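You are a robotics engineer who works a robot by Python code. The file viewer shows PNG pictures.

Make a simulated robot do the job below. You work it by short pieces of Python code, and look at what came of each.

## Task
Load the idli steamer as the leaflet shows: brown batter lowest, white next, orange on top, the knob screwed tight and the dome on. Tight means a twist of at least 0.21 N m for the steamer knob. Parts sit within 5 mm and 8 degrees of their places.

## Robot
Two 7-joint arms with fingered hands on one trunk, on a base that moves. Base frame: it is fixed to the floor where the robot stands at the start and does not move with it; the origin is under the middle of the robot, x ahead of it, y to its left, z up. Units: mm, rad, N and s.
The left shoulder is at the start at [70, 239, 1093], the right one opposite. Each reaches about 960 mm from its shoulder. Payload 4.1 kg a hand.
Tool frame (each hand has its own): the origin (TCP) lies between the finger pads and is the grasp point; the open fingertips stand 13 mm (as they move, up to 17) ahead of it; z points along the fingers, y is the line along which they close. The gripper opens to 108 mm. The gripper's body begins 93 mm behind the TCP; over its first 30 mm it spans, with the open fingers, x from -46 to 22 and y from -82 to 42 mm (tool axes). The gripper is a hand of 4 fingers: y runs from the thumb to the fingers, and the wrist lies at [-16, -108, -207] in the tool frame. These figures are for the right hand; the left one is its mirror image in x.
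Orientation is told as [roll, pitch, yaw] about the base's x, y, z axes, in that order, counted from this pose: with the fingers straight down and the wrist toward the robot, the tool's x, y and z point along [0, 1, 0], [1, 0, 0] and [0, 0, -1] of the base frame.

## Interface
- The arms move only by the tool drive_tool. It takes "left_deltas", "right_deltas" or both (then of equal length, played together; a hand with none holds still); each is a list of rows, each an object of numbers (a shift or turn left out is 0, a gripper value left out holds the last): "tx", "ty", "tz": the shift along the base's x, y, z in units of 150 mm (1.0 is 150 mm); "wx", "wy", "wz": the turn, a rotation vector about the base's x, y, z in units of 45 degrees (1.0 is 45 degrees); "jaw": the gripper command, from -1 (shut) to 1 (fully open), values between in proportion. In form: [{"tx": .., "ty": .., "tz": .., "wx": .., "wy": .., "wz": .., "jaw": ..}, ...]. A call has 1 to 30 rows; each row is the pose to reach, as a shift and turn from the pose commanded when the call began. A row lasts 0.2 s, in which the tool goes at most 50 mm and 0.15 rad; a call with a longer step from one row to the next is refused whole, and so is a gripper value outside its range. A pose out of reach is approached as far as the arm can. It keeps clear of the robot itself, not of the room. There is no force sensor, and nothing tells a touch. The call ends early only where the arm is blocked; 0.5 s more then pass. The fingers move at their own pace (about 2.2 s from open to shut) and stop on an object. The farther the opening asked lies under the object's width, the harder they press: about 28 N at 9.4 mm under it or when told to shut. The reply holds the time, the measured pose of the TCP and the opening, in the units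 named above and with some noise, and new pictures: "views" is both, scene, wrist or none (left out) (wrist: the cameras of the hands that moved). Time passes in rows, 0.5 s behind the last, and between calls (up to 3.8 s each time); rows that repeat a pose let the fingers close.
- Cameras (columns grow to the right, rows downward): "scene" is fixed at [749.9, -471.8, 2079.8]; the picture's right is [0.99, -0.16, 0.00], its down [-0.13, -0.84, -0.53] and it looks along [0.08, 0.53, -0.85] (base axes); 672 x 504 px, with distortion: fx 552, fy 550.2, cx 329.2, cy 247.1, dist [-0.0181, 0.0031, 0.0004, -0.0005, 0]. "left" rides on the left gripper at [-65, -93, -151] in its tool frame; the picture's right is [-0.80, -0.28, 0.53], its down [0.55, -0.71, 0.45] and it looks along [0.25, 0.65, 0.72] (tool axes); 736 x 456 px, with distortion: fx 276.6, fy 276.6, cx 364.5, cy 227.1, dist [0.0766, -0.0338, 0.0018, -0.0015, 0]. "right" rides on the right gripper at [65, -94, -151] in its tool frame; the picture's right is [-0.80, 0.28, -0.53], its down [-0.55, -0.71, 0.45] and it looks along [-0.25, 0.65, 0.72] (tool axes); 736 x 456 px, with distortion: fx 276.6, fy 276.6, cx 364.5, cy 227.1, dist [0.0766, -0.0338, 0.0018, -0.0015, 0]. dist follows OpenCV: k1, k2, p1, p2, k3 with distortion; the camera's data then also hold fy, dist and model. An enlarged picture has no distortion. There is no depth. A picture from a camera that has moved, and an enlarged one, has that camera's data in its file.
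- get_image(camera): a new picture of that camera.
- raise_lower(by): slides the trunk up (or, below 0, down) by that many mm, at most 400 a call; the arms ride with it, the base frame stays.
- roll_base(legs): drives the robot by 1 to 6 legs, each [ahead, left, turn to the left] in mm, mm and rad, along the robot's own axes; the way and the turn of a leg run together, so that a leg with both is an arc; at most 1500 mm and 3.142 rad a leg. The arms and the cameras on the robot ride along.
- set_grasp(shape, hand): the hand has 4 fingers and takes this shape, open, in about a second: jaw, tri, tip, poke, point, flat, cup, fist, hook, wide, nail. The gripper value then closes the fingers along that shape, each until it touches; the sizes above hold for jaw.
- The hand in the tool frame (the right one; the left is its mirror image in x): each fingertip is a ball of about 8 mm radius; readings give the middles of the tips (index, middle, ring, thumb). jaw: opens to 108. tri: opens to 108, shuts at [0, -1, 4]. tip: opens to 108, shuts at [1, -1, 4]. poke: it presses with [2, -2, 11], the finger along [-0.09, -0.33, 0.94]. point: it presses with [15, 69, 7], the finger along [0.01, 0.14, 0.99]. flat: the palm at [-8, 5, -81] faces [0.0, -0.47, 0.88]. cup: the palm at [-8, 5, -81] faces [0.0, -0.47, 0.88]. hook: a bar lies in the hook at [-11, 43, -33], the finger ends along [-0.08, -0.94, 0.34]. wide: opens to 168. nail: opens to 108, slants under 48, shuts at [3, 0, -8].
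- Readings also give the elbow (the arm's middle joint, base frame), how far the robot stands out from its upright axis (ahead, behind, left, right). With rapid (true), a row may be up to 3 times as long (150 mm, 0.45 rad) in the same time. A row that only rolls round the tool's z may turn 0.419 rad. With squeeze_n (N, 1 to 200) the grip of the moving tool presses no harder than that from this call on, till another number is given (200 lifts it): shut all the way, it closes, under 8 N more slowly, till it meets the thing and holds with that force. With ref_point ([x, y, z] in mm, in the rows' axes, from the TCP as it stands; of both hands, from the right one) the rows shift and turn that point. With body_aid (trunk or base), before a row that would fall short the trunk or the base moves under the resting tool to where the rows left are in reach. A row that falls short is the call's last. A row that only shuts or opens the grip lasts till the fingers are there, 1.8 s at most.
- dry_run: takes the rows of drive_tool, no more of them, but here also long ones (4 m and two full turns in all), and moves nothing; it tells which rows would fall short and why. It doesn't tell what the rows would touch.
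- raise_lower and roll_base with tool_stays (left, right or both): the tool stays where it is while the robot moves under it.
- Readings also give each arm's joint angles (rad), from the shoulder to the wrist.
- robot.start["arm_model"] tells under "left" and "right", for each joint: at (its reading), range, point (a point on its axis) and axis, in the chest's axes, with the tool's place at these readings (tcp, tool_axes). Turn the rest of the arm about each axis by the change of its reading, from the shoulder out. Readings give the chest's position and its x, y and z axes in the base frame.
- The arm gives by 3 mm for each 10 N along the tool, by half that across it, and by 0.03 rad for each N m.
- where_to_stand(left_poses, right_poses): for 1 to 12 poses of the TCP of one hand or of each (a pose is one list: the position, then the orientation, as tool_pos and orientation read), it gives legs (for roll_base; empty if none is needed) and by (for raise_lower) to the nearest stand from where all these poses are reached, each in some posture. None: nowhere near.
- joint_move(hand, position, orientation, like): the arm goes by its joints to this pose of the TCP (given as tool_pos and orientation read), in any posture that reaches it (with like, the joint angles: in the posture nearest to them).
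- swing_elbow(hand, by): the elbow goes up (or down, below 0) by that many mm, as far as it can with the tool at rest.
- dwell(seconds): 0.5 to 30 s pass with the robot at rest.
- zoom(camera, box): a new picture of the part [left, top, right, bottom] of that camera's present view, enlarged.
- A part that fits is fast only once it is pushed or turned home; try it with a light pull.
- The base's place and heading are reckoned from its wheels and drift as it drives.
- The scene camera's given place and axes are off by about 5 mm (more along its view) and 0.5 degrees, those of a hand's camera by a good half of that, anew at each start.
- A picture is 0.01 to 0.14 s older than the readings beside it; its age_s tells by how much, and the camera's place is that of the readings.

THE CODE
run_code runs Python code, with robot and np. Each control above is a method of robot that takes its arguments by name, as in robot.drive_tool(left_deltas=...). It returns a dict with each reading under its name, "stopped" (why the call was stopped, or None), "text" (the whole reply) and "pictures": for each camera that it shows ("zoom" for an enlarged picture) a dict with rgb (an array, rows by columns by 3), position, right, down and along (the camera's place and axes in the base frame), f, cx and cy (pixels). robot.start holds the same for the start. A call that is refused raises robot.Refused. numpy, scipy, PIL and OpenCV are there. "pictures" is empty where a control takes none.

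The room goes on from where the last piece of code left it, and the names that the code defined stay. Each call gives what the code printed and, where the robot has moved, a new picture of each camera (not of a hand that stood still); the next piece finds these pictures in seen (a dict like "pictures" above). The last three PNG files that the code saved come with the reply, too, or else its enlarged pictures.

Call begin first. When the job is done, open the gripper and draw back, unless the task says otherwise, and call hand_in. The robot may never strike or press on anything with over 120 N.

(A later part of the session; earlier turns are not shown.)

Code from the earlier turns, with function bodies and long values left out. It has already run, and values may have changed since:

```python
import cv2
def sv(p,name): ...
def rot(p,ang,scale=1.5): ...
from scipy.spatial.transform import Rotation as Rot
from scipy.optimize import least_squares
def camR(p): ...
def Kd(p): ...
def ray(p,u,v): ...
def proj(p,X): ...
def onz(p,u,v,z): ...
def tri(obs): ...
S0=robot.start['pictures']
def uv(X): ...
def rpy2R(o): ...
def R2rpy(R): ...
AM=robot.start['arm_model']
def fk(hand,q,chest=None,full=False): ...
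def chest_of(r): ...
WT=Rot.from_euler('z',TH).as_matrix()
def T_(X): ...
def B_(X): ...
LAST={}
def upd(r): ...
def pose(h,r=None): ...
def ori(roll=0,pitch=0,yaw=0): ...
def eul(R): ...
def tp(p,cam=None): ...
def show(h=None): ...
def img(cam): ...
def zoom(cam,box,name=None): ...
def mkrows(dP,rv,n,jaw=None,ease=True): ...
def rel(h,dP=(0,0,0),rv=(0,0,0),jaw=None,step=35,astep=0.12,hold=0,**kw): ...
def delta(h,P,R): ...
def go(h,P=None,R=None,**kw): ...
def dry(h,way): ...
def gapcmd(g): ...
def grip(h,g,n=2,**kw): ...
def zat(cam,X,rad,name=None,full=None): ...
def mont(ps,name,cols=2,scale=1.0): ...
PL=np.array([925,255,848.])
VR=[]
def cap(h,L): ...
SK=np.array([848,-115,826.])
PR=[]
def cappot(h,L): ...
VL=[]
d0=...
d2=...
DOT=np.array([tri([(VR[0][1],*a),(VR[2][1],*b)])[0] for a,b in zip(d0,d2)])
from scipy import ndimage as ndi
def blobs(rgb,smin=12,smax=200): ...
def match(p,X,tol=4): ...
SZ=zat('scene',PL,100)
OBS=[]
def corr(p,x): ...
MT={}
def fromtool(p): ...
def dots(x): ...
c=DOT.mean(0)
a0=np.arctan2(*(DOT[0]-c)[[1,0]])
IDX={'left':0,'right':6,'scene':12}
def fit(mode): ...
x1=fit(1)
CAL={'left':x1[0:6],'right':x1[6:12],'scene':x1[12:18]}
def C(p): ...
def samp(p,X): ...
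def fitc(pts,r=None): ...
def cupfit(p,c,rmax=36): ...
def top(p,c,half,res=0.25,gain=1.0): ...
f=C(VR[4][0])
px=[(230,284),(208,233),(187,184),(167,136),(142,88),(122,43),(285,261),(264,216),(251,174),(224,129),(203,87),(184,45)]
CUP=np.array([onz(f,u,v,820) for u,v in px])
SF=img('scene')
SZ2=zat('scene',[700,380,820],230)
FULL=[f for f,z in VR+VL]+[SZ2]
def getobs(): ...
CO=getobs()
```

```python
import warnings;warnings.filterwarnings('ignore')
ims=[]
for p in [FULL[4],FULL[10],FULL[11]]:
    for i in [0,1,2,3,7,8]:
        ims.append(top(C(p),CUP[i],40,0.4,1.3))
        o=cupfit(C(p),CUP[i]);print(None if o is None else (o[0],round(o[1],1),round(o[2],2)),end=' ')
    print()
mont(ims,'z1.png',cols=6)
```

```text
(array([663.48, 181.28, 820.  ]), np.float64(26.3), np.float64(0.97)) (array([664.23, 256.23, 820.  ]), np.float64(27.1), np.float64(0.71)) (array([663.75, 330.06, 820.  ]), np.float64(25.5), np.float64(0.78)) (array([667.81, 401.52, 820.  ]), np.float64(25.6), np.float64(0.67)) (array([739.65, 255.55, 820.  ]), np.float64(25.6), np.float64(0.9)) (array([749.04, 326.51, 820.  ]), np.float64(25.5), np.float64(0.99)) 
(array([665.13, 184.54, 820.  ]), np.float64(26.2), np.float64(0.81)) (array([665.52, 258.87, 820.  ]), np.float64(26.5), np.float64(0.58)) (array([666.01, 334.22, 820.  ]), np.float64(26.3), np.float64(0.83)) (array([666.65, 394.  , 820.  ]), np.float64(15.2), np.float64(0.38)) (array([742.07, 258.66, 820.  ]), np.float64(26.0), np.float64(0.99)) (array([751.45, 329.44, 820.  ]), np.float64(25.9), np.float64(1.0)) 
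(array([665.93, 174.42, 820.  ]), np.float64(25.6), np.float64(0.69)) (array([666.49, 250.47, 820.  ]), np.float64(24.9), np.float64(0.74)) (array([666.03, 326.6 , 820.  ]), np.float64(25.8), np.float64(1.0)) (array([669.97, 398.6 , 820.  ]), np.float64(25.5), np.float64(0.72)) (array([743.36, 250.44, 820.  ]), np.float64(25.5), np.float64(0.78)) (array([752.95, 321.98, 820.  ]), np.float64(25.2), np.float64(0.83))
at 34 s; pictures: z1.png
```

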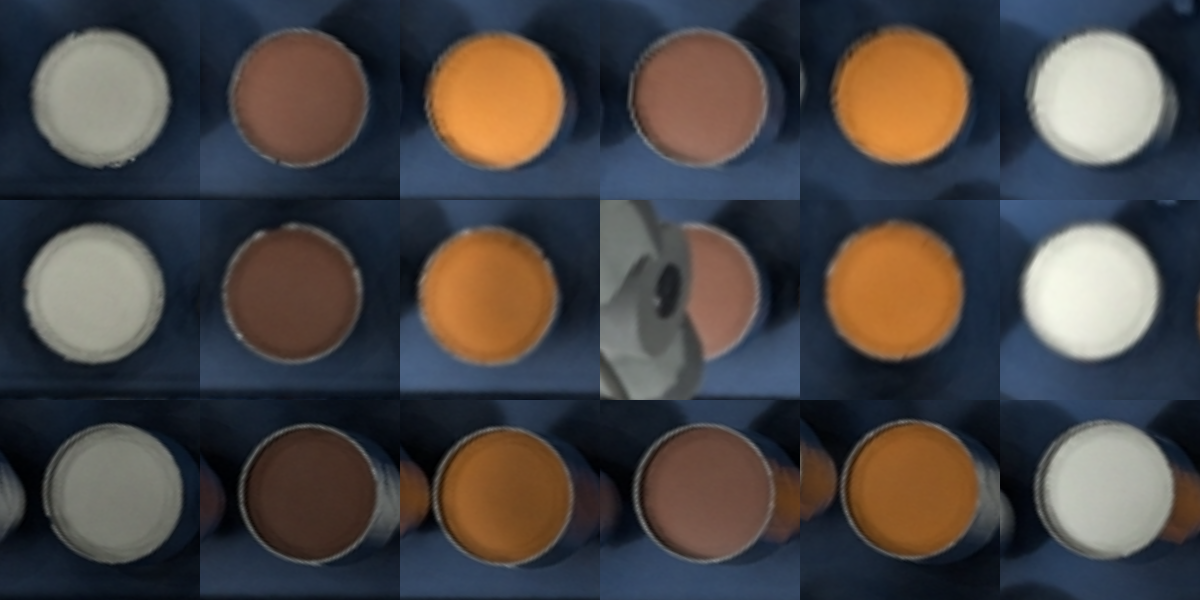

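```python
def cupfit(p,c,rmax=36):
    c=np.array(c,float)
    for it in range(3):
        a0=np.arctan2(*(c-p['position'])[[1,0]])
        an=a0+np.radians(np.linspace(-100,100,51));rr=np.arange(15,rmax,0.15)
        X=c+np.stack([np.cos(an)[:,None]*rr,np.sin(an)[:,None]*rr,0*an[:,None]*rr],-1)
        I=samp(p,X)
        if np.isnan(I).mean()>0.1: return None
        Rr=np.nan_to_num(I[...,0]);pts=[]
        for k in range(len(an)):
            blue=(I[k,:,2]>I[k,:,0]*1.45+3);j=np.nonzero(blue)[0]
            if len(j)==0 or j[0]<15: continue
            g=-np.gradient(ndi.gaussian_filter1d(Rr[k],1.5));lo=max(0,j[0]-9);hi=min(len(rr),j[0]+4)
            pts.append(X[k,lo+g[lo:hi].argmax(),:2])
        if len(pts)<35: return None
        x,q=fitc(np.array(pts));x2,q2=fitc(np.array(pts),27.6);c[:2]=x2[:2]
    return c,x[2],q2
def getobs():
    O=[]
    for p in FULL:
        m=[];q=C(p)
        for i,c in enumerate(CUP):
            o=cupfit(q,c)
            if o and o[2]>0.7 and 26<o[1]<29.5 and np.linalg.norm(o[0]-c)<10: m.append((i,proj(q,o[0])[0],o[1]))
        O.append((p,m));print(p['cam'],' '.join('%d:%.1f'%(i,r) for i,_,r in m))
    return O
def fit2():
    n=len(FULL)
    def res(x,ret=False):
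        X=dots(x[18:25]);CU=np.c_[x[26:50].reshape(12,2),np.full(12,x[25])];out=[];per=[]
        dv=x[50:].reshape(n,6)
        for k,((p,m),(pf,mc)) in enumerate(zip(OBS,CO)):
            xx=x[IDX[p['cam']]:IDX[p['cam']]+6]+dv[k]
            q=corr(fromtool(p),xx)
            ii=[i for i,_ in m];d=(X[ii]-q['position'])@q['along']
            e=(proj(q,X[ii])-np.array([b for _,b in m]))*d[:,None]/p['f'];out.append(e.ravel()/0.15)
            e2=np.zeros((0,2))
            if mc:
                q=corr(fromtool(pf),xx);ii=[i for i,*_ in mc];d=(CU[ii]-q['position'])@q['along']
                e2=(proj(q,CU[ii])-np.array([b for _,b,_ in mc]))*d[:,None]/pf['f'];out.append(e2.ravel()/0.5)
            per.append((e.std(),e2.std(),dv[k]))
        if ret: return per
        return np.r_[np.concatenate(out),x[:3]/3,x[3:6]/5,x[6:9]/3,x[9:12]/5,x[12:15]/10,x[15:18]/10,(dv[:,:3]/0.6).ravel(),(dv[:,3:]/1.2).ravel(),(x[26:50]-CUP[:,:2].ravel())/50]
    s=least_squares(res,np.r_[x1,820,CUP[:,:2].ravel(),np.zeros(n*6)],loss='soft_l1');print(s.cost,s.x[:26])
    for e in res(s.x,True): print('  %.2f %.2f'%e[:2],e[2])
    cov=np.linalg.inv(s.jac.T@s.jac);print('sd',np.sqrt(np.diag(cov))[:26])
    return s.x
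for it in range(2):
    CO=getobs();x2=fit2()
    CAL={'left':x2[0:6],'right':x2[6:12],'scene':x2[12:18]};CUP=np.c_[x2[26:50].reshape(12,2),np.full(12,x2[25])]
print(CUP)
```

```text
right 0:27.4 1:27.5 6:26.8 7:27.6 8:27.3
right 0:27.4 1:27.5 2:27.5 6:26.9 7:27.6 8:27.1 9:27.1 10:27.1
right 6:26.7 7:27.2 8:27.2
right 0:27.2 1:27.3 2:27.4 3:27.5 6:27.0 7:27.1 10:26.9
right 0:27.4 1:27.9 2:27.8 3:27.9 4:27.7 6:27.1 7:27.7 9:27.3 10:27.3
left 1:27.6 2:27.2 3:27.5 4:27.8 6:27.0 7:27.3 8:27.0 9:27.8 11:28.3
left 0:27.5 1:27.6 2:27.7 3:27.9 4:28.0 6:27.1 7:27.3 8:27.1 9:28.0
left 6:27.0 7:27.3 8:27.5
left 0:27.5 1:27.8 2:27.7 6:27.1 7:27.6 8:27.1
left 4:27.7 6:27.5 7:27.6
left 0:27.8 1:28.1 2:27.9 6:27.3 7:28.3 8:28.2
scene 0:27.9 1:28.0 2:27.9 3:28.0 4:27.9 6:27.9 7:27.9 8:27.8 9:27.8 10:27.9
49.344261516224584 [ -2.71   0.24   4.8   -1.48   4.85  -1.62   1.31   0.96   3.39  -3.5    3.38   1.43   3.78  -5.11  -4.89  -7.33   4.95   4.17 932.49 250.35 822.8    0.79
  83.93  70.94  57.96 813.48]
  0.03 0.11 [-0.04  0.38 -0.05  0.43 -0.28 -1.64]
  0.04 0.28 [-0.07  0.54  0.29 -0.77  0.04  0.73]
  0.03 0.40 [ 0.02  0.01 -0.08  0.02  0.22  0.09]
  0.04 0.12 [ 0.23 -0.97 -1.25 -0.12  0.17  0.02]
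  0.06 0.22 [-0.08 -0.2   0.85  0.18  0.01  0.33]
  0.04 0.27 [-0.09  0.3  -0.4   0.89  0.09  0.31]
  0.04 0.22 [ 0.42 -0.22 -1.   -0.1   1.37 -0.37]
  0.05 0.11 [ 0.58 -0.17  0.6  -0.57 -0.57 -0.74]
  0.05 0.36 [-0.92 -0.51  0.13 -0.11 -0.56 -0.14]
  0.04 0.45 [-0.32  0.36  0.26  0.75  0.3   0.69]
  0.06 0.37 [ 0.03  0.21  0.17 -0.89 -0.06  0.14]
  0.04 0.09 [ 0.01 -0.02 -0.02 -0.09  0.06  0.06]
sd [1.21 1.08 1.19 1.2  1.17 1.45 1.02 1.21 1.21 1.18 1.19 1.47 2.97 2.67 3.91 1.82 2.03 2.   0.9  0.85 1.51 0.   0.21 0.18 0.15 1.52]
right 0:27.8 1:28.0 6:27.2 7:28.0 8:27.7
right 0:27.9 1:28.0 2:28.0 6:27.4 7:28.1 8:27.6 9:27.6 10:27.6
right 6:27.1 7:27.7 8:27.7
right 0:27.7 1:27.8 2:27.5 6:27.4 7:27.6 8:27.1 10:27.4
right 0:27.8 1:28.2 2:28.1 3:28.4 4:28.1 6:27.5 7:28.0 8:27.3 9:27.6 10:27.7
left 1:28.1 2:27.6 3:27.9 4:28.2 6:27.4 7:27.7 8:27.4 9:28.2 10:28.3
left 0:28.0 1:28.0 2:28.0 3:28.1 4:28.4 6:27.5 7:27.7 8:27.5
left 6:27.5 7:27.8 8:28.1
left 0:28.0 1:28.2 2:28.1 6:27.5 7:28.0 8:27.5
left 3:28.0 6:28.0 7:28.1
left 0:28.2 1:28.5 2:28.2 4:28.2 6:27.6 7:28.6 8:28.6
scene 0:28.1 1:28.1 2:28.0 3:28.1 4:28.0 6:28.0 7:28.0 8:27.9 9:28.0 10:28.0
52.000450235780534 [ -2.84   0.29   4.68  -1.24   4.81  -1.56   1.38   0.95   3.24  -3.3    3.32   1.54   5.99  -5.58  -4.75  -7.63   3.44   5.09 932.47 250.4  823.     0.79
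  83.94  70.95  57.96 814.53]
  0.03 0.17 [-0.04  0.38 -0.06  0.35 -0.28 -1.6 ]
  0.04 0.26 [-0.09  0.59  0.31 -0.66  0.11  0.66]
  0.03 0.29 [ 0.04 -0.   -0.08  0.01  0.26  0.12]
  0.05 0.12 [ 0.21 -1.   -1.16 -0.07  0.08  0.01]
  0.06 0.23 [-0.06 -0.2   0.85  0.14 -0.01  0.36]
  0.04 0.27 [-0.17  0.26 -0.38  0.78  0.22  0.31]
  0.05 0.23 [ 0.46 -0.2  -0.98 -0.05  1.33 -0.4 ]
  0.05 0.24 [ 0.58 -0.2   0.61 -0.54 -0.6  -0.85]
  0.05 0.35 [-0.89 -0.45  0.1   0.04 -0.51  0.02]
  0.04 0.22 [-0.32  0.24  0.13  0.4   0.15  0.71]
  0.05 0.51 [ 0.08  0.32  0.32 -0.68 -0.05  0.06]
  0.06 0.17 [ 0.02 -0.02 -0.02 -0.09  0.05  0.07]
sd [1.21 1.07 1.17 1.19 1.17 1.45 1.02 1.21 1.2  1.18 1.18 1.47 3.02 2.73 3.88 1.85 2.05 2.01 0.9  0.83 1.51 0.   0.21 0.18 0.15 1.52]
[[666.1  182.57 814.53]
 [666.6  258.55 814.53]
 [666.93 334.42 814.53]
 [670.58 407.89 814.53]
 [667.71 486.53 814.53]
 [663.78 551.99 814.53]
 [743.87 182.28 814.53]
 [744.49 258.22 814.53]
 [753.25 329.97 814.53]
 [744.92 410.04 814.53]
 [745.25 485.84 814.53]
 [747.52 562.16 814.53]]
at 34 s; pictures: none, as the robot has not moved
```

```python
def circ(c,r,n=60,R=np.eye(3),a0=0,a1=2*np.pi):
    a=np.linspace(a0,a1,n,endpoint=False)
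    P=np.c_[np.cos(a),np.sin(a),0*a]@R.T;Tn=np.c_[-np.sin(a),np.cos(a),0*a]@R.T
    return np.c_[np.array(c)+r*P,Tn]
def seg(a,b,n=10,m=0.1):
    a=np.array(a,float);b=np.array(b,float);s=np.linspace(m,1-m,n)[:,None]
    return np.c_[a+(b-a)*s,np.tile((b-a)/np.linalg.norm(b-a),(n,1))]
def sq(c,w,ang,n=10,R=np.eye(3)):
    k=[np.array(c)+R@np.array([np.cos(ang+np.pi/4+i*np.pi/2),np.sin(ang+np.pi/4+i*np.pi/2),0])*w/2**.5 for i in range(4)]
    return np.vstack([seg(k[i],k[(i+1)%4],n) for i in range(4)])
def gray(p):
    if '_g' not in p: p['_g']=np.stack([ndi.gaussian_filter(np.log(p['rgb'][...,k].astype(np.float32)+12),0.8) for k in range(3)],-1)
    return p['_g']
def efit(model,x0,views,wins=(2.5,1.5,0.8,0.5),prior=None,thr=0.012,verbose=True):
    """model(x,p)->N x 6 (point,tangent); wins in mm"""
    x=np.array(x0,float);x00=x.copy()
    for w in wins:
        data=[]
        for p in views:
            M=model(x,p);a=proj(p,M[:,:3]);t=proj(p,M[:,:3]+0.1*M[:,3:])-a
            t/=np.linalg.norm(t,axis=1)[:,None]+1e-12;nn=np.c_[-t[:,1],t[:,0]]
            sc_=p['f']/np.median((M[:,:3]-p['position'])@p['along']);wp=max(2.0,w*sc_)
            s=np.arange(-wp-1,wp+1.01,0.25);Q=a[:,None]+nn[:,None]*s[None,:,None];g=gray(p)
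            I=sum(np.stack([ndi.map_coordinates(g[...,k],[Q[...,1]+o*t[:,1:2],Q[...,0]+o*t[:,0:1]],order=1,cval=np.nan) for k in range(3)],-1) for o in(-1.5,0,1.5))/3
            G=np.nan_to_num(np.linalg.norm(I[:,4:]-I[:,:-4],axis=2)/3**.5);ss=s[2:-2]
            j=(G*(1-0.5*(ss/wp)**2)).argmax(1);ok=(G[np.arange(len(j)),j]>thr)&(j>0)&(j<len(ss)-1)
            data.append((p,ok,a+nn*ss[j][:,None],nn,sc_))
        def res(y,sep=False):
            o=[((proj(p,model(y,p)[:,:3])-b)*nn).sum(1)[ok]/s_ for p,ok,b,nn,s_ in data]
            if sep: return o
            if prior is not None: o.append((y-x00)/np.array(prior,float)*0.3)
            return np.concatenate(o)
        x=least_squares(res,x,loss='cauchy',f_scale=max(0.15,w/5),x_scale='jac' if prior is None else 1.0).x
    if verbose: print('fit',x,'| med/inl',' '.join('%.2f/%d%%'%(np.median(np.abs(o)) if len(o) else -1,100*(np.abs(o)<0.4).sum()/len(d[1])) for o,d in zip(res(x,True),data)))
    return x
def over(p,M,crop=None,up=1,gain=1.5,col=(255,0,0)):
    im=np.clip(p['rgb']*float(gain),0,255).astype(np.uint8);a=proj(p,np.atleast_2d(M)[:,:3])
    if crop:
        c=((a.min(0)+a.max(0))/2).astype(int);im=cv2.getRectSubPix(im,(2*crop+1,2*crop+1),(float(c[0]),float(c[1])));a=a-c+crop
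    im=cv2.resize(im,None,fx=up,fy=up,interpolation=cv2.INTER_CUBIC);a=(a+0.5)*up-0.5
    for u,v in a:
        if abs(u)<1e4 and abs(v)<1e4: cv2.circle(im,(int(round(u*8)),int(round(v*8))),8,col,-1,cv2.LINE_AA,3)
    return im
SS=zat('scene',SK,20);SP=zat('scene',SK,150);LS=zat('left',SK,20)
VS=[C(z2) for f,z,z2 in PR]+[C(SS),C(LS)]
X,e=tri([(VS[0],(780-515)/.7,153/.7),(VS[2],(786-515)/.7,(804-635.6)/.7)]);print(X,e)
m=lambda x,p:np.vstack([circ(x[:3],x[3],40),sq(x[:3],x[4],x[5])])
xs=efit(m,np.r_[X,15,12,np.radians(-20)],VS[:4],wins=(3,2,1,0.6));print(np.degrees(xs[5]))
VP=[C(z) for f,z in VR+VL]
xh=efit(m,np.r_[932.5,250.4,837,15,12,0],VP,wins=(3,2,1.5,1));print(np.degrees(xh[5]))
mont([over(p,m(xs,p),90,2) for p in VS]+[over(p,m(xh,p),60,3) for p in VP[:3]],'z1.png',cols=4)
```

```text
[ 859.38 -119.73  815.12] [0.96 0.96]
fit [ 860.62 -119.88  813.92   15.09   10.68   -0.36] | med/inl 0.04/100% 0.19/98% 0.37/47% 0.45/38%
-20.802875181850233
fit [933.18 250.46 837.19  14.06  10.5    0.01] | med/inl 0.39/57% 0.60/31% 0.07/100% 0.71/12% 0.13/100% 0.08/95% 0.60/31% 0.07/100% 0.49/18% 0.07/100% 0.37/73%
0.4851237389215939
at 34 s; pictures: z1.png
```

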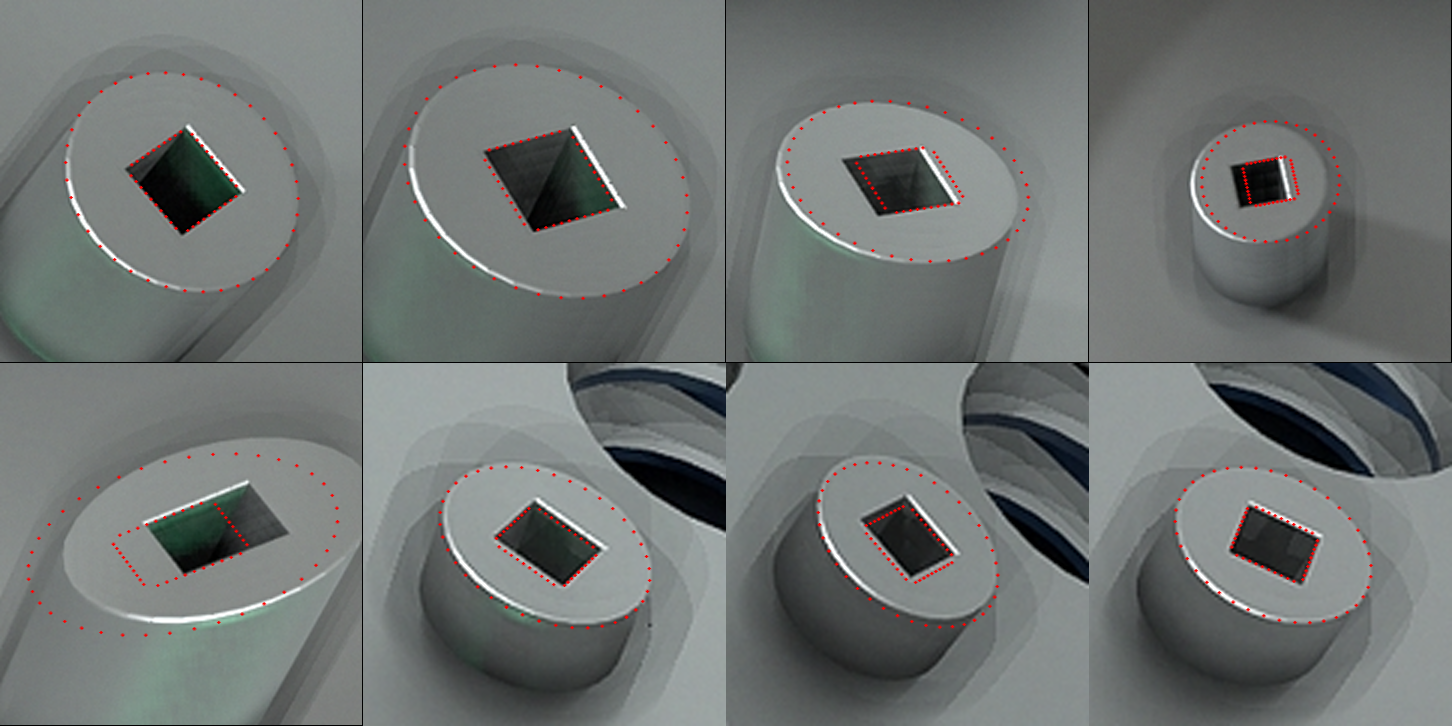

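```python
obs=[]
for p,d in zip(VS,[(0,0),(0,0),(-1.5,0),(-2.5,0),(0,-4.5)]):
    x=efit(lambda x,p:m(np.r_[x[0],x[1],xs[2],x[2],x[3],x[4]],p),np.r_[xs[:2]+d,15,10.7,xs[5]],[p],wins=(2.5,1.5,1,0.6));print(np.degrees(x[4]))
    obs.append((p,*proj(p,np.r_[x[:2],xs[2]])[0]))
SK,e=tri(obs);print(SK,e)
RS=zat('scene',[805,240,795],90);RL=zat('left',[805,240,795],75)
a=zat('left',[965,125,800],45);b=zat('left',[655,120,800],30)
mont([RS,RL,a,b],'z1.png');KN_L,SP1_L=a,b
```

```text
fit [ 860.58 -119.85   15.09   10.68   -0.36] | med/inl 0.03/100%
-20.677069547293442
fit [ 860.97 -120.06   15.04   10.68   -0.36] | med/inl 0.03/100%
-20.40861981986021
fit [ 859.1  -119.39   15.08   10.6    -0.36] | med/inl 0.03/100%
-20.399613572293173
fit [ 858.22 -118.78   14.93   10.3    -0.35] | med/inl 0.01/100%
-20.24091439091832
fit [ 859.38 -123.57   15.15   10.7    -0.36] | med/inl 0.07/98%
-20.34855920196028
[ 857.84 -120.44  816.95] [1.1  0.98 1.13 0.49 0.38]
at 34 s; pictures: z1.png
```

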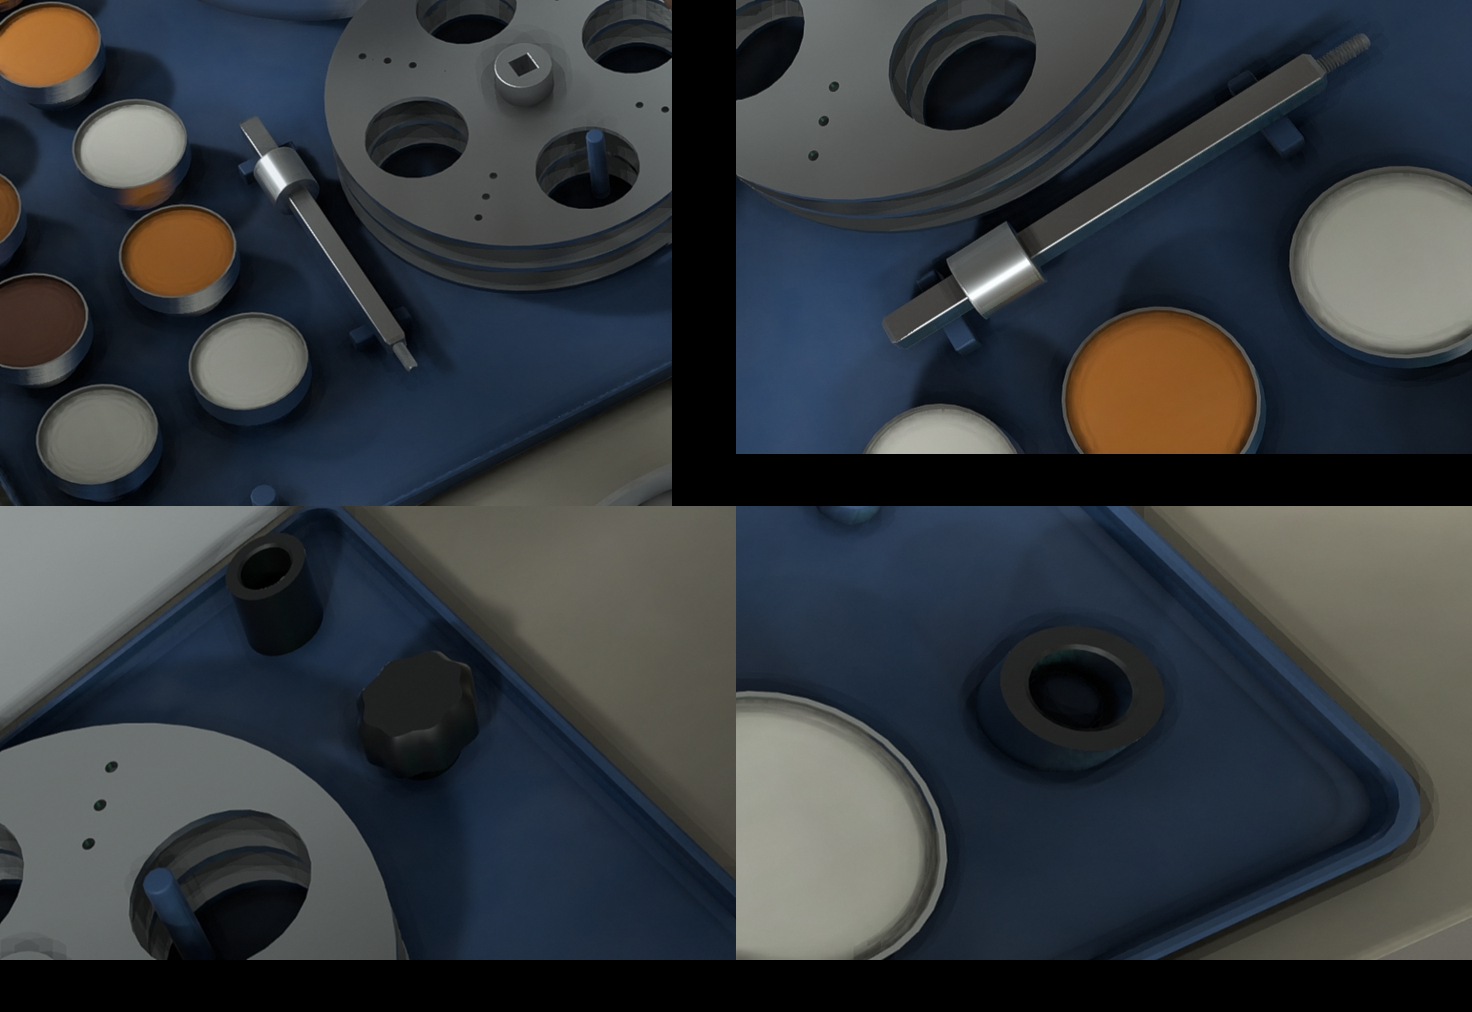

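```python
rs,rl=C(RS),C(RL)
print('stud tip',tri([(rs,412,368),(rl,630,41)]))
print('top end',tri([(rs,396,338),(rl,578,63)]))
print('tang end',tri([(rs,249,120),(rl,151,331)]))
v2=C(VR[2][1]);v0=C(VR[0][1]);kl=C(KN_L)
print('sp2 top',tri([(kl,265,60),(v2,600,703-454),(v0,671,336)]))
print('knob top',tri([(kl,418,698-506),(v2,597,806-454),(v0,621,427),(C(SZ),518,459)]))
print('sp1 top',tri([(C(SP1_L),1082-736,688-506),(C(SZ2),413,473)]))
print('peg top',tri([(kl,158,880-506),(v2,459,730-454),(v0,468,312),(C(SZ),403,329)]))
fr=[C(f) for f,z in VR];fl=[C(f) for f,z in VL]
print('dome knob top',tri([(fl[0],338,94),(fr[4],344,11),(C(SF),229.5,86.5)]))
# pot rim
PV=[C(z) for f,z,z2 in PR]+[C(SP)]
for z0 in (845,855,865):
    x=efit(lambda x,p:circ(x[:3],x[3],90),np.r_[SK[:2],z0,127],PV,wins=(5,3,2,1))
DZ=zat('scene',[930,480,900],150);DL=zat('left',[925,480,900],150)
mont([over(p,circ(x[:3],x[3],90)) for p in PV[1:]]+[DZ],'z1.png')
```

```text
stud tip (array([810.07, 146.46, 799.02]), array([0.17, 0.17]))
top end (array([810.99, 162.79, 803.67]), array([0.01, 0.01]))
tang end (array([812.3 , 320.52, 802.12]), array([0.03, 0.03]))
sp2 top (array([1035.3 ,  117.97,  806.38]), array([1.1 , 1.05, 1.19]))
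knob top (array([956.14, 114.94, 809.29]), array([1.3 , 1.76, 0.99, 0.69]))
sp1 top (array([663.53, 121.54, 809.34]), array([0.2, 0.2]))
peg top (array([943.57, 200.35, 827.48]), array([0.82, 0.72, 0.33, 0.32]))
dome knob top (array([933.74, 478.39, 969.98]), array([1.87, 1.87, 0.62]))
fit [ 858.89 -122.22  844.41  126.69] | med/inl 0.47/33% 0.43/33% 0.37/57% 0.40/50%
fit [ 859.19 -122.    845.45  126.73] | med/inl 0.47/42% 0.59/32% 0.50/45% 0.36/55%
fit [ 856.98 -121.89  859.27  127.45] | med/inl 0.63/20% 0.48/23% 0.48/30% 0.59/20%
at 34 s; pictures: z1.png
```

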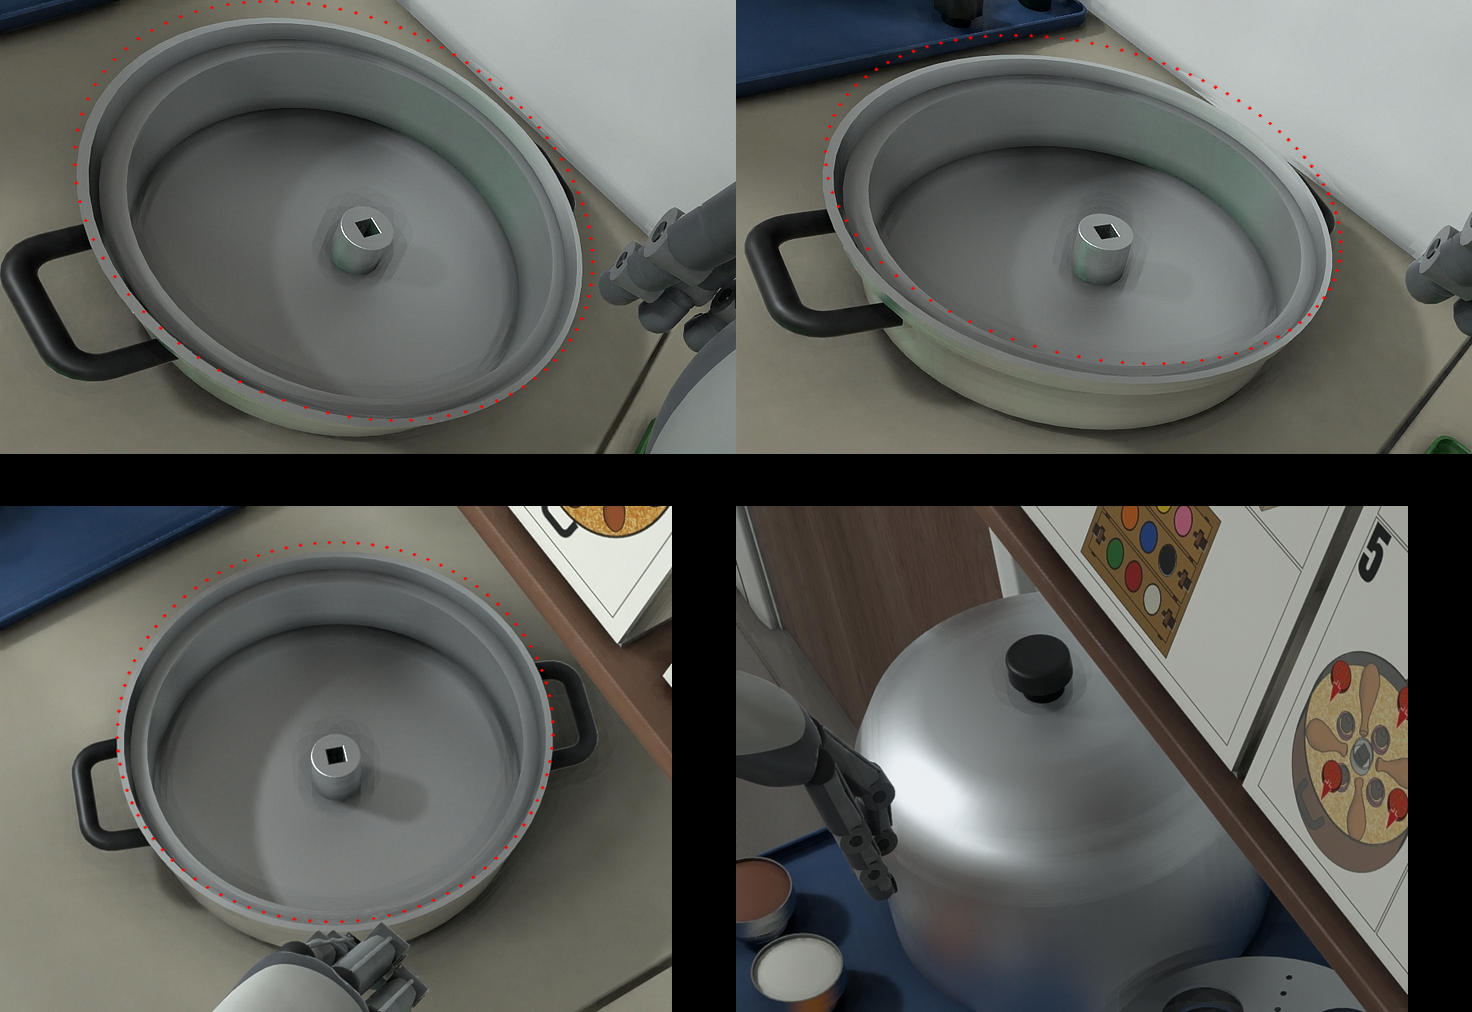

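```python
def uzline(obs):
    A=[];b=[]
    for p,u,v in obs:
        o,d=ray(p,u,v);n=np.array([-d[2],d[0]]);n/=np.linalg.norm(n);A.append(n);b.append(n@o[[0,2]])
    x=np.linalg.lstsq(np.array(A),np.array(b),rcond=None)[0];return x,np.array(A)@x-b
print('shelf low front edge',uzline([(C(SP),459,0),(C(SP),671,785-506),(C(DZ),975-736,0),(C(DZ),1375-736,505),(fr[2],567,0),(fr[2],735,687-456),(fr[0],601,0),(fr[0],735,163),(fl[5],0,128),(fl[5],103,0)]))
for nm,(u,v),z in [('tang end',(151,331),803),('collar a',(226,284),809),('collar b',(289,246),809),('top end',(578,63),803),('tip',(630,41),798)]:
    print(nm,onz(rl,u,v,z))
print('collar w',onz(rl,270,222,798),onz(rl,308,279,798))
go('left',(640,120,1020),ori(0,0,0));show('left')
ims=[]
for s in ['jaw','tri','tip','nail']:
    upd(robot.set_grasp(shape=s,hand='left'));grip('left',28)
    print(s,LAST['left_finger_gap'],LAST['left_fingertips'])
    P=pose('left')[0]
    ims+=[zat('right',P+[-10,0,50],90),zat('left',P+[0,0,10],45)]
mont(ims,'z1.png',scale=0.7)
```

```text
shelf low front edge (array([ 865.94, 1203.32]), array([ 0.53,  3.14, -2.18, -2.42,  1.81, -2.67,  1.06, -3.75,  0.81,  3.06]))
tang end [811.97 320.36 803.  ]
collar a [809.34 289.84 809.  ]
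collar b [808.79 266.15 809.  ]
top end [811.28 162.67 803.  ]
tip [810.3  146.22 798.  ]
collar w [824.22 267.84 798.  ] [800.06 267.45 798.  ]
left [ 639.01  120.82 1021.  ] [ 0.06 -0.11  0.26] gap 107.7 jaw q [ 1.45  0.98 -1.02  2.49  1.18 -1.78  1.73] elb [ 526.26  472.76 1159.7 ]
jaw 28.5 [[-9.6, 21.2, 3.3], [9.9, 22.0, 3.6], [28.0, 22.0, -0.7], [1.6, -21.1, 3.5]]
tri 28.9 [[-8.7, 21.4, 4.1], [9.0, 21.4, 3.9], [26.9, -8.4, -59.5], [0.9, -21.0, 3.3]]
tip 28.9 [[-1.4, 21.0, 3.8], [8.7, -4.3, -51.2], [26.9, -8.4, -59.5], [1.0, -23.4, 3.3]]
nail 26.4 [[-2.3, 19.0, -8.0], [8.7, -4.3, -51.2], [26.9, -8.4, -59.5], [-0.2, -20.5, -9.5]]
at 49 s; pictures: scene, left, z1.png
```

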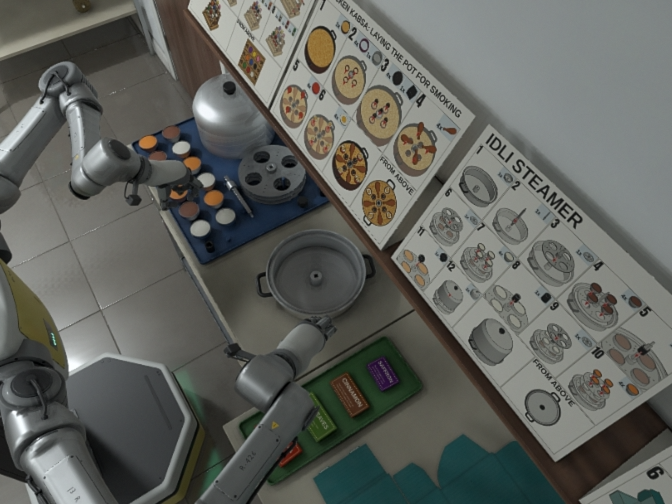

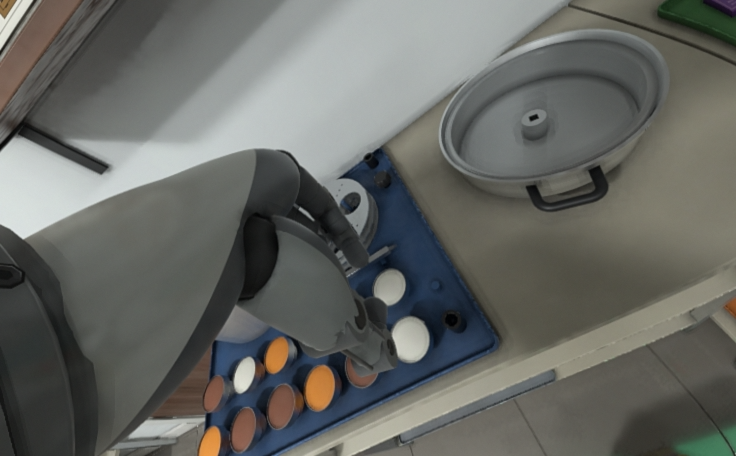

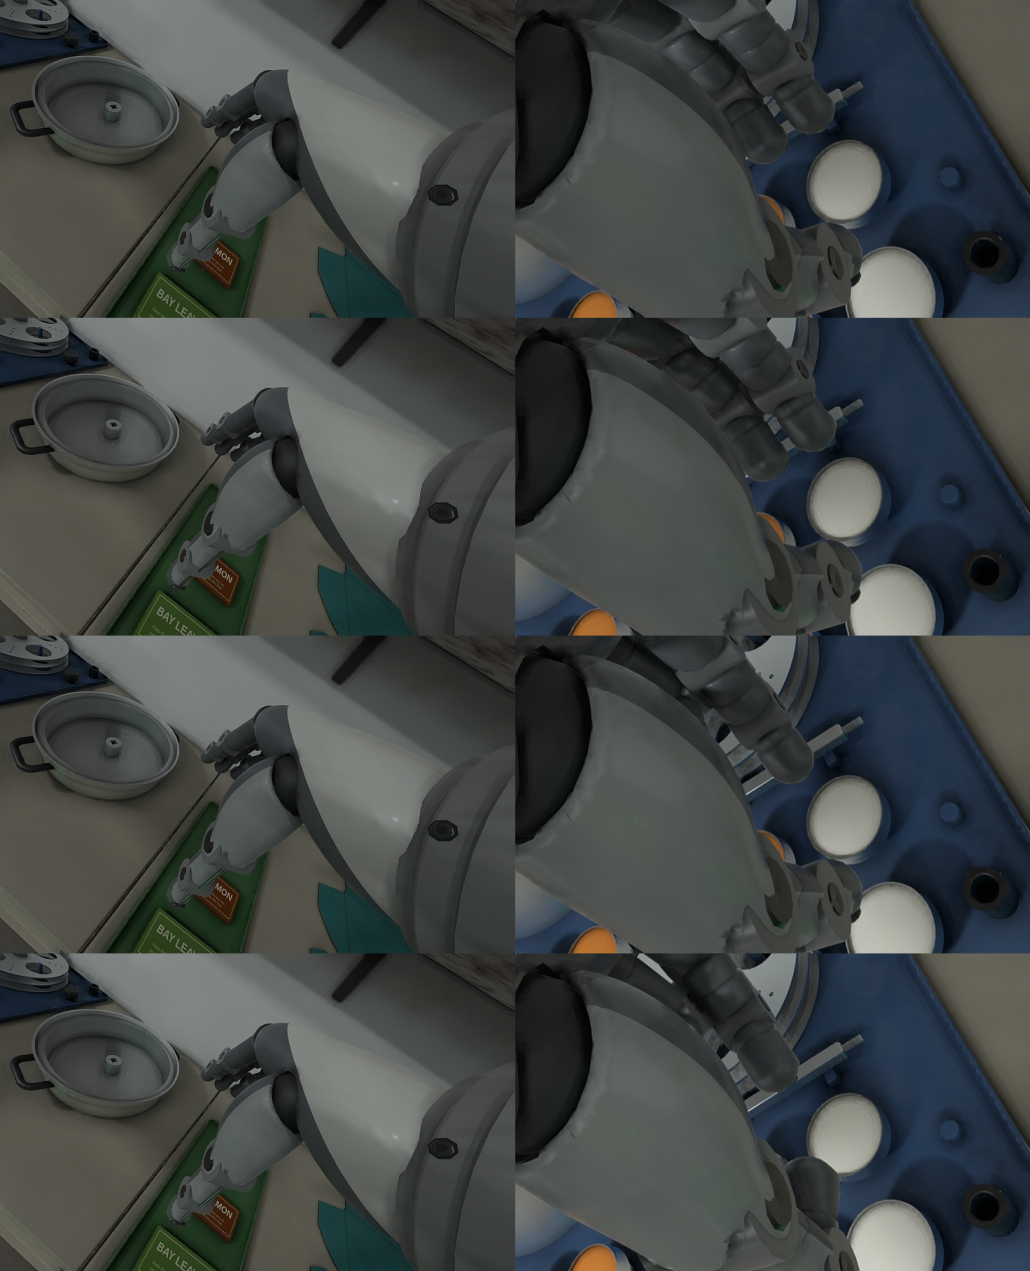

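```python
def chestT():
    c,A=chest_of(LAST);return T_(c),WT.T@A
def fkT(h,q): return fk(h,q,chestT(),True)
def ik(h,P,R,q0,wq=0.02):
    rg=np.array(AM[h]['range']);q0=np.clip(q0,rg[:,0]+.02,rg[:,1]-.02);ch=chestT()
    def f(q):
        p,T=fk(h,q,ch);return np.r_[(p-P)/100,Rot.from_matrix(T@R.T).as_rotvec()*2,(q-q0)*wq]
    s=least_squares(f,q0,bounds=(rg[:,0]+.01,rg[:,1]-.01));e=f(s.x)
    return s.x,np.linalg.norm(e[:6])
rng=np.random.default_rng(0)
def iks(h,P,R,n=25):
    rg=np.array(AM[h]['range']);out=[]
    for i in range(n):
        q,e=ik(h,np.array(P,float),R,rng.uniform(rg[:,0],rg[:,1]),0.003)
        if e<0.01:
            pts=fkT(h,q)[2];out.append((np.minimum(q-rg[:,0],rg[:,1]-q).min(),q,pts[3],pts[5]))
    out.sort(key=lambda t:-t[0])
    for o in out[:6]: print('m %.2f'%o[0],o[1],'elb',o[2].round(),'wr',o[3].round())
    return out
def camtool(h,campos,R): return np.array(campos,float)-R@MT[h][0]
def pix(h,P,R,X):
    p=dict(S0[h]);p['cam']=h;p['tool']=(np.array(P,float),R);return proj(C(p),X)
for cp,o in [((700,-420,1000),(0,-50,55)),((680,-420,1000),(20,-50,35)),((680,-420,1000),(40,-30,10))]:
    R=ori(*o);P=camtool('right',cp,R);print(P,pix('right',P,R,[SK,SK+[0,0,150],[760,-60,1000]]).ravel());iks('right',P,R,12)
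```

```text
[ 856.23 -313.8   974.23] [162.46 311.54 246.   195.44 152.92  97.48]
m 1.14 [ 0.89  1.29 -1.13  1.37  0.24  0.73  1.17] elb [ 404. -549. 1064.] wr [ 739. -510. 1024.]
m 1.14 [ 0.9   1.3  -1.16  1.37  0.27  0.73  1.15] elb [ 404. -549. 1067.] wr [ 739. -510. 1024.]
m 0.79 [ 0.63  0.68  0.15  1.1  -1.23  1.22  1.92] elb [ 443. -438.  891.] wr [ 739. -510. 1024.]
m 0.44 [ 0.67  1.13 -0.34  1.45  2.42 -0.78 -1.11] elb [ 399. -538. 1002.] wr [ 739. -510. 1024.]
m 0.35 [ 0.8   0.35  0.81  1.11 -1.89  1.65  1.92] elb [ 500. -331.  878.] wr [ 739. -510. 1024.]
m 0.28 [ 1.71  1.21 -2.29  1.14 -2.2  -1.07 -2.12] elb [ 471. -485. 1221.] wr [ 739. -510. 1024.]
[ 839.67 -321.72  965.37] [182.18 337.41 234.6  210.12 116.78 133.22]
m 0.96 [ 1.09  1.41 -1.53  1.55  0.75  0.7   0.97] elb [ 394. -557. 1118.] wr [ 714. -515. 1004.]
m 0.85 [ 0.52  0.65  0.31  1.6   1.69 -1.16 -0.56] elb [ 411. -438.  860.] wr [ 713. -515. 1004.]
m 0.59 [ 1.41  1.4  -1.98  1.59  1.02  0.82  0.81] elb [ 413. -541. 1168.] wr [ 714. -515. 1004.]
m 0.58 [ 0.64  0.45  0.57  1.17 -1.62  1.42  2.18] elb [ 455. -373.  851.] wr [ 713. -515. 1004.]
m 0.49 [ 0.66  0.37  0.63  1.6   1.39 -1.52 -0.57] elb [ 462. -344.  842.] wr [ 713. -515. 1004.]
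m 0.37 [ 0.73  0.29  0.75  1.6   1.29 -1.64 -0.6 ] elb [ 482. -314.  849.] wr [ 713. -515. 1004.]
[ 830.46 -346.52  908.82] [195.46 294.74 176.44 162.45  -8.58 118.56]
m 0.97 [ 0.59  1.27 -0.82  1.42 -0.16  0.49  2.03] elb [ 358. -563. 1014.] wr [ 691. -519.  983.]
m 0.88 [ 1.15  1.45 -1.67  1.63  0.89  0.48  1.23] elb [ 385. -561. 1132.] wr [ 691. -519.  983.]
m 0.86 [ 0.4   0.88  0.03  1.66  1.65 -0.87 -0.05] elb [ 359. -504.  892.] wr [ 691. -519.  983.]
m 0.62 [ 0.48  1.1  -0.45  1.31 -0.69  0.65  2.38] elb [ 358. -541.  954.] wr [ 691. -519.  983.]
m 0.43 [ 0.44  0.9  -0.11  1.25 -1.12  0.86  2.57] elb [ 369. -504.  900.] wr [ 690. -519.  983.]
m 0.15 [ 0.89  0.14  1.32  1.33 -2.51  1.86  2.34] elb [ 515. -257.  873.] wr [ 691. -519.  983.]
at 49 s; pictures: none, as the robot has not moved
```

```python
def spheres(h,q=None,P=None,R=None):
    sx=1 if h=='left' else -1
    if q is not None: P,R,pts=fkT(h,q)
    H=[(12,-10,-105,45),(14,20,-85,32),(14,-45,-125,42),(16,-75,-163,45),(16,-108,-207,60),(-65,-93,-151,28),(0,-50,-50,22),(10,50,-45,35),(0,0,0,14)]
    S=[np.r_[P+R@np.array([sx*a,b,c]),r] for a,b,c,r in H]
    if q is not None:
        for a,b,r in [(pts[5],pts[4],62),(pts[4],pts[3],68),(pts[3],pts[2],65)]:
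            for s in np.linspace(0,1,5): S.append(np.r_[a+(b-a)*s,r])
    return np.array(S)
def clear(h,q,other=True):
    S=spheres(h,q);X=S[:,:3];r=S[:,3]
    shelf=(np.hypot(np.maximum(864-X[:,0],0),np.maximum(1200-X[:,2],0))-r).min()
    wall=(1055-X[:,0]-r).min()
    fr_=np.where(X[:,1]<-300,470,590)
    tab=(np.hypot(np.maximum(fr_-X[:,0],0),np.maximum(X[:,2]-783,0))-r)[:-1][np.arange(len(S)-1)!=8].min()
    o='left' if h=='right' else 'right';So=spheres(o,LAST[o+'_joint angles'])
    oth=(np.linalg.norm(X[:,None]-So[None,:,:3],axis=2)-r[:,None]-So[None,:,3]).min()
    return np.array([shelf,wall,tab,oth]).round()
def Q(h): return np.array(LAST[h+'_joint angles'])
def jpath(h,q1,q0=None):
    q0=Q(h) if q0 is None else q0
    cs=np.array([clear(h,q0+(q1-q0)*s) for s in np.linspace(0,1,21)]);Ps=np.array([fkT(h,q0+(q1-q0)*s)[0] for s in np.linspace(0,1,21)])
    print('min clear shelf,wall,table,other',cs.min(0),'tcp range',Ps.min(0).round(),Ps.max(0).round())
def jm(h,P,R,like):
    r=upd(robot.joint_move(hand=h,position=[float(x) for x in B_(P)],orientation=[float(x) for x in R2rpy(WT@R)],like=[float(x) for x in like]))
    if r['stopped']: print('STOPPED',r['stopped'])
    show(h);return r
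RV1=ori(0,-50,55)
qa,e=ik('right',np.array([560,-400,1080.]),ori(0,-20,0),Q('right'));print(qa,e)
qb,e=ik('right',np.array([660,-400,1080.]),ori(0,-50,30),np.array([0.89,1.29,-1.13,1.37,0.24,0.73,1.17]));print(qb,e)
jpath('right',qb);jpath('right',qb,qa)
qc,e=ik('right',np.array([660,-400,1080.]),ori(0,-50,30),np.array([0.67,1.13,-0.34,1.45,2.42,-0.78,-1.11]));print(qc,e);jpath('right',qc)
qd,e=ik('right',np.array([660,-400,1080.]),ori(0,-50,30),np.array([1.71,1.21,-2.29,1.14,-2.2,-1.07,-2.12]));print(qd,e);jpath('right',qd)
```

```text
[ 1.25  2.34 -1.13  2.3  -1.53  0.58 -2.6 ] 0.00044065534122054886
[-0.51  1.48  0.42  2.06 -0.13  0.22  1.62] 0.0011594333639297599
min clear shelf,wall,table,other [159. 279. 210. 312.] tcp range [ 660. -400.  999.] [ 730. -249. 1092.]
min clear shelf,wall,table,other [173. 354. 250. 255.] tcp range [ 560. -400. 1078.] [ 687. -236. 1122.]
[-0.03  0.99  0.61  2.3   1.5  -0.84 -0.05] 0.0009248841944531671
min clear shelf,wall,table,other [ 73. 264. 181. 240.] tcp range [ 660. -412.  999.] [ 777. -174. 1314.]
[ 1.51  2.12 -1.6   2.04 -2.62 -0.34 -1.86] 0.0011603036455199408
min clear shelf,wall,table,other [110. 268. 232. 329.] tcp range [ 660. -406.  999.] [ 729. -332. 1084.]
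at 49 s; pictures: none, as the robot has not moved
```

```python
jm('right',(660,-400,1080),ori(0,-50,30),qb)
def cpath(h,P,R,n=10,q0=None,P0=None,R0_=None,quiet=False):
    q=Q(h) if q0 is None else q0
    Pa,Ra=pose(h) if P0 is None else (np.array(P0,float),R0_)
    rv=Rot.from_matrix(R@Ra.T).as_rotvec();cs=[];es=[]
    for s in np.linspace(0,1,n+1)[1:]:
        q,e=ik(h,Pa+(np.array(P)-Pa)*s,Rot.from_rotvec(rv*s).as_matrix()@Ra,q);cs.append(clear(h,q));es.append(e)
    if not quiet: print(h,'path clear',np.min(cs,0),'ikerr %.3f'%max(es),'q',q)
    return q,np.min(cs,0),max(es)
R=ori(0,-55,55);P=camtool('right',(690,-430,980),R);print(P)
q,c,e=cpath('right',P,R)
if c.min()>20: go('right',P,R);show('right')
q,c,e=cpath('left',(760,-90,950),ori(0,0,0))
upd(robot.set_grasp(shape='tri',hand='left'))
if c.min()>20:
    go('left',(760,-90,950),ori(0,0,0),jaw=gapcmd(26));grip('left',26);show('left')
    HV={}
    P=pose('left')[0];HV['tri26']=C(zat('right',P+[-15,0,50],75));print(LAST['left_fingertips'])
    upd(robot.set_grasp(shape='tip',hand='left'));grip('left',28)
    HV['tip28']=C(zat('right',P+[-15,0,50],75));print(LAST['left_fingertips'])
```

```text
right [ 659.04 -400.66 1079.6 ] [  0.29 -49.96  29.77] gap 107.8 jaw q [-0.52  1.47  0.42  2.06 -0.14  0.22  1.62] elb [ 143.49 -598.66 1083.4 ]
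[ 847.13 -322.51  969.72]
right path clear [113. 169. 107. 389.] ikerr 0.000 q [ 0.62  1.1  -0.62  1.25 -0.19  0.82  1.4 ]
right [ 849.75 -321.7   970.6 ] [ -0.17 -55.18  55.32] gap 107.8 jaw q [ 0.62  1.12 -0.66  1.28 -0.12  0.81  1.36] elb [ 386.05 -531.93  989.3 ]
left path clear [139. 210. 177. 192.] ikerr 0.000 q [ 1.53  0.4  -1.28  1.78  0.92 -1.62  1.65]
left [756.92 -91.75 947.1 ] [ 0.17  0.06 -0.2 ] gap 25.9 tri q [ 1.51  0.39 -1.27  1.79  0.89 -1.64  1.66] elb [ 597.3   263.14 1117.2 ]
[[-9.1, 19.7, 2.9], [10.1, 20.4, 3.6], [26.6, -6.6, -60.5], [1.0, -22.5, 2.8]]
[[0.0, 20.6, 4.9], [9.8, -4.0, -50.4], [27.0, -7.8, -60.3], [0.8, -22.6, 2.7]]
at 63 s; pictures: scene, right, left, 143_zoom.png, 147_zoom.png
```

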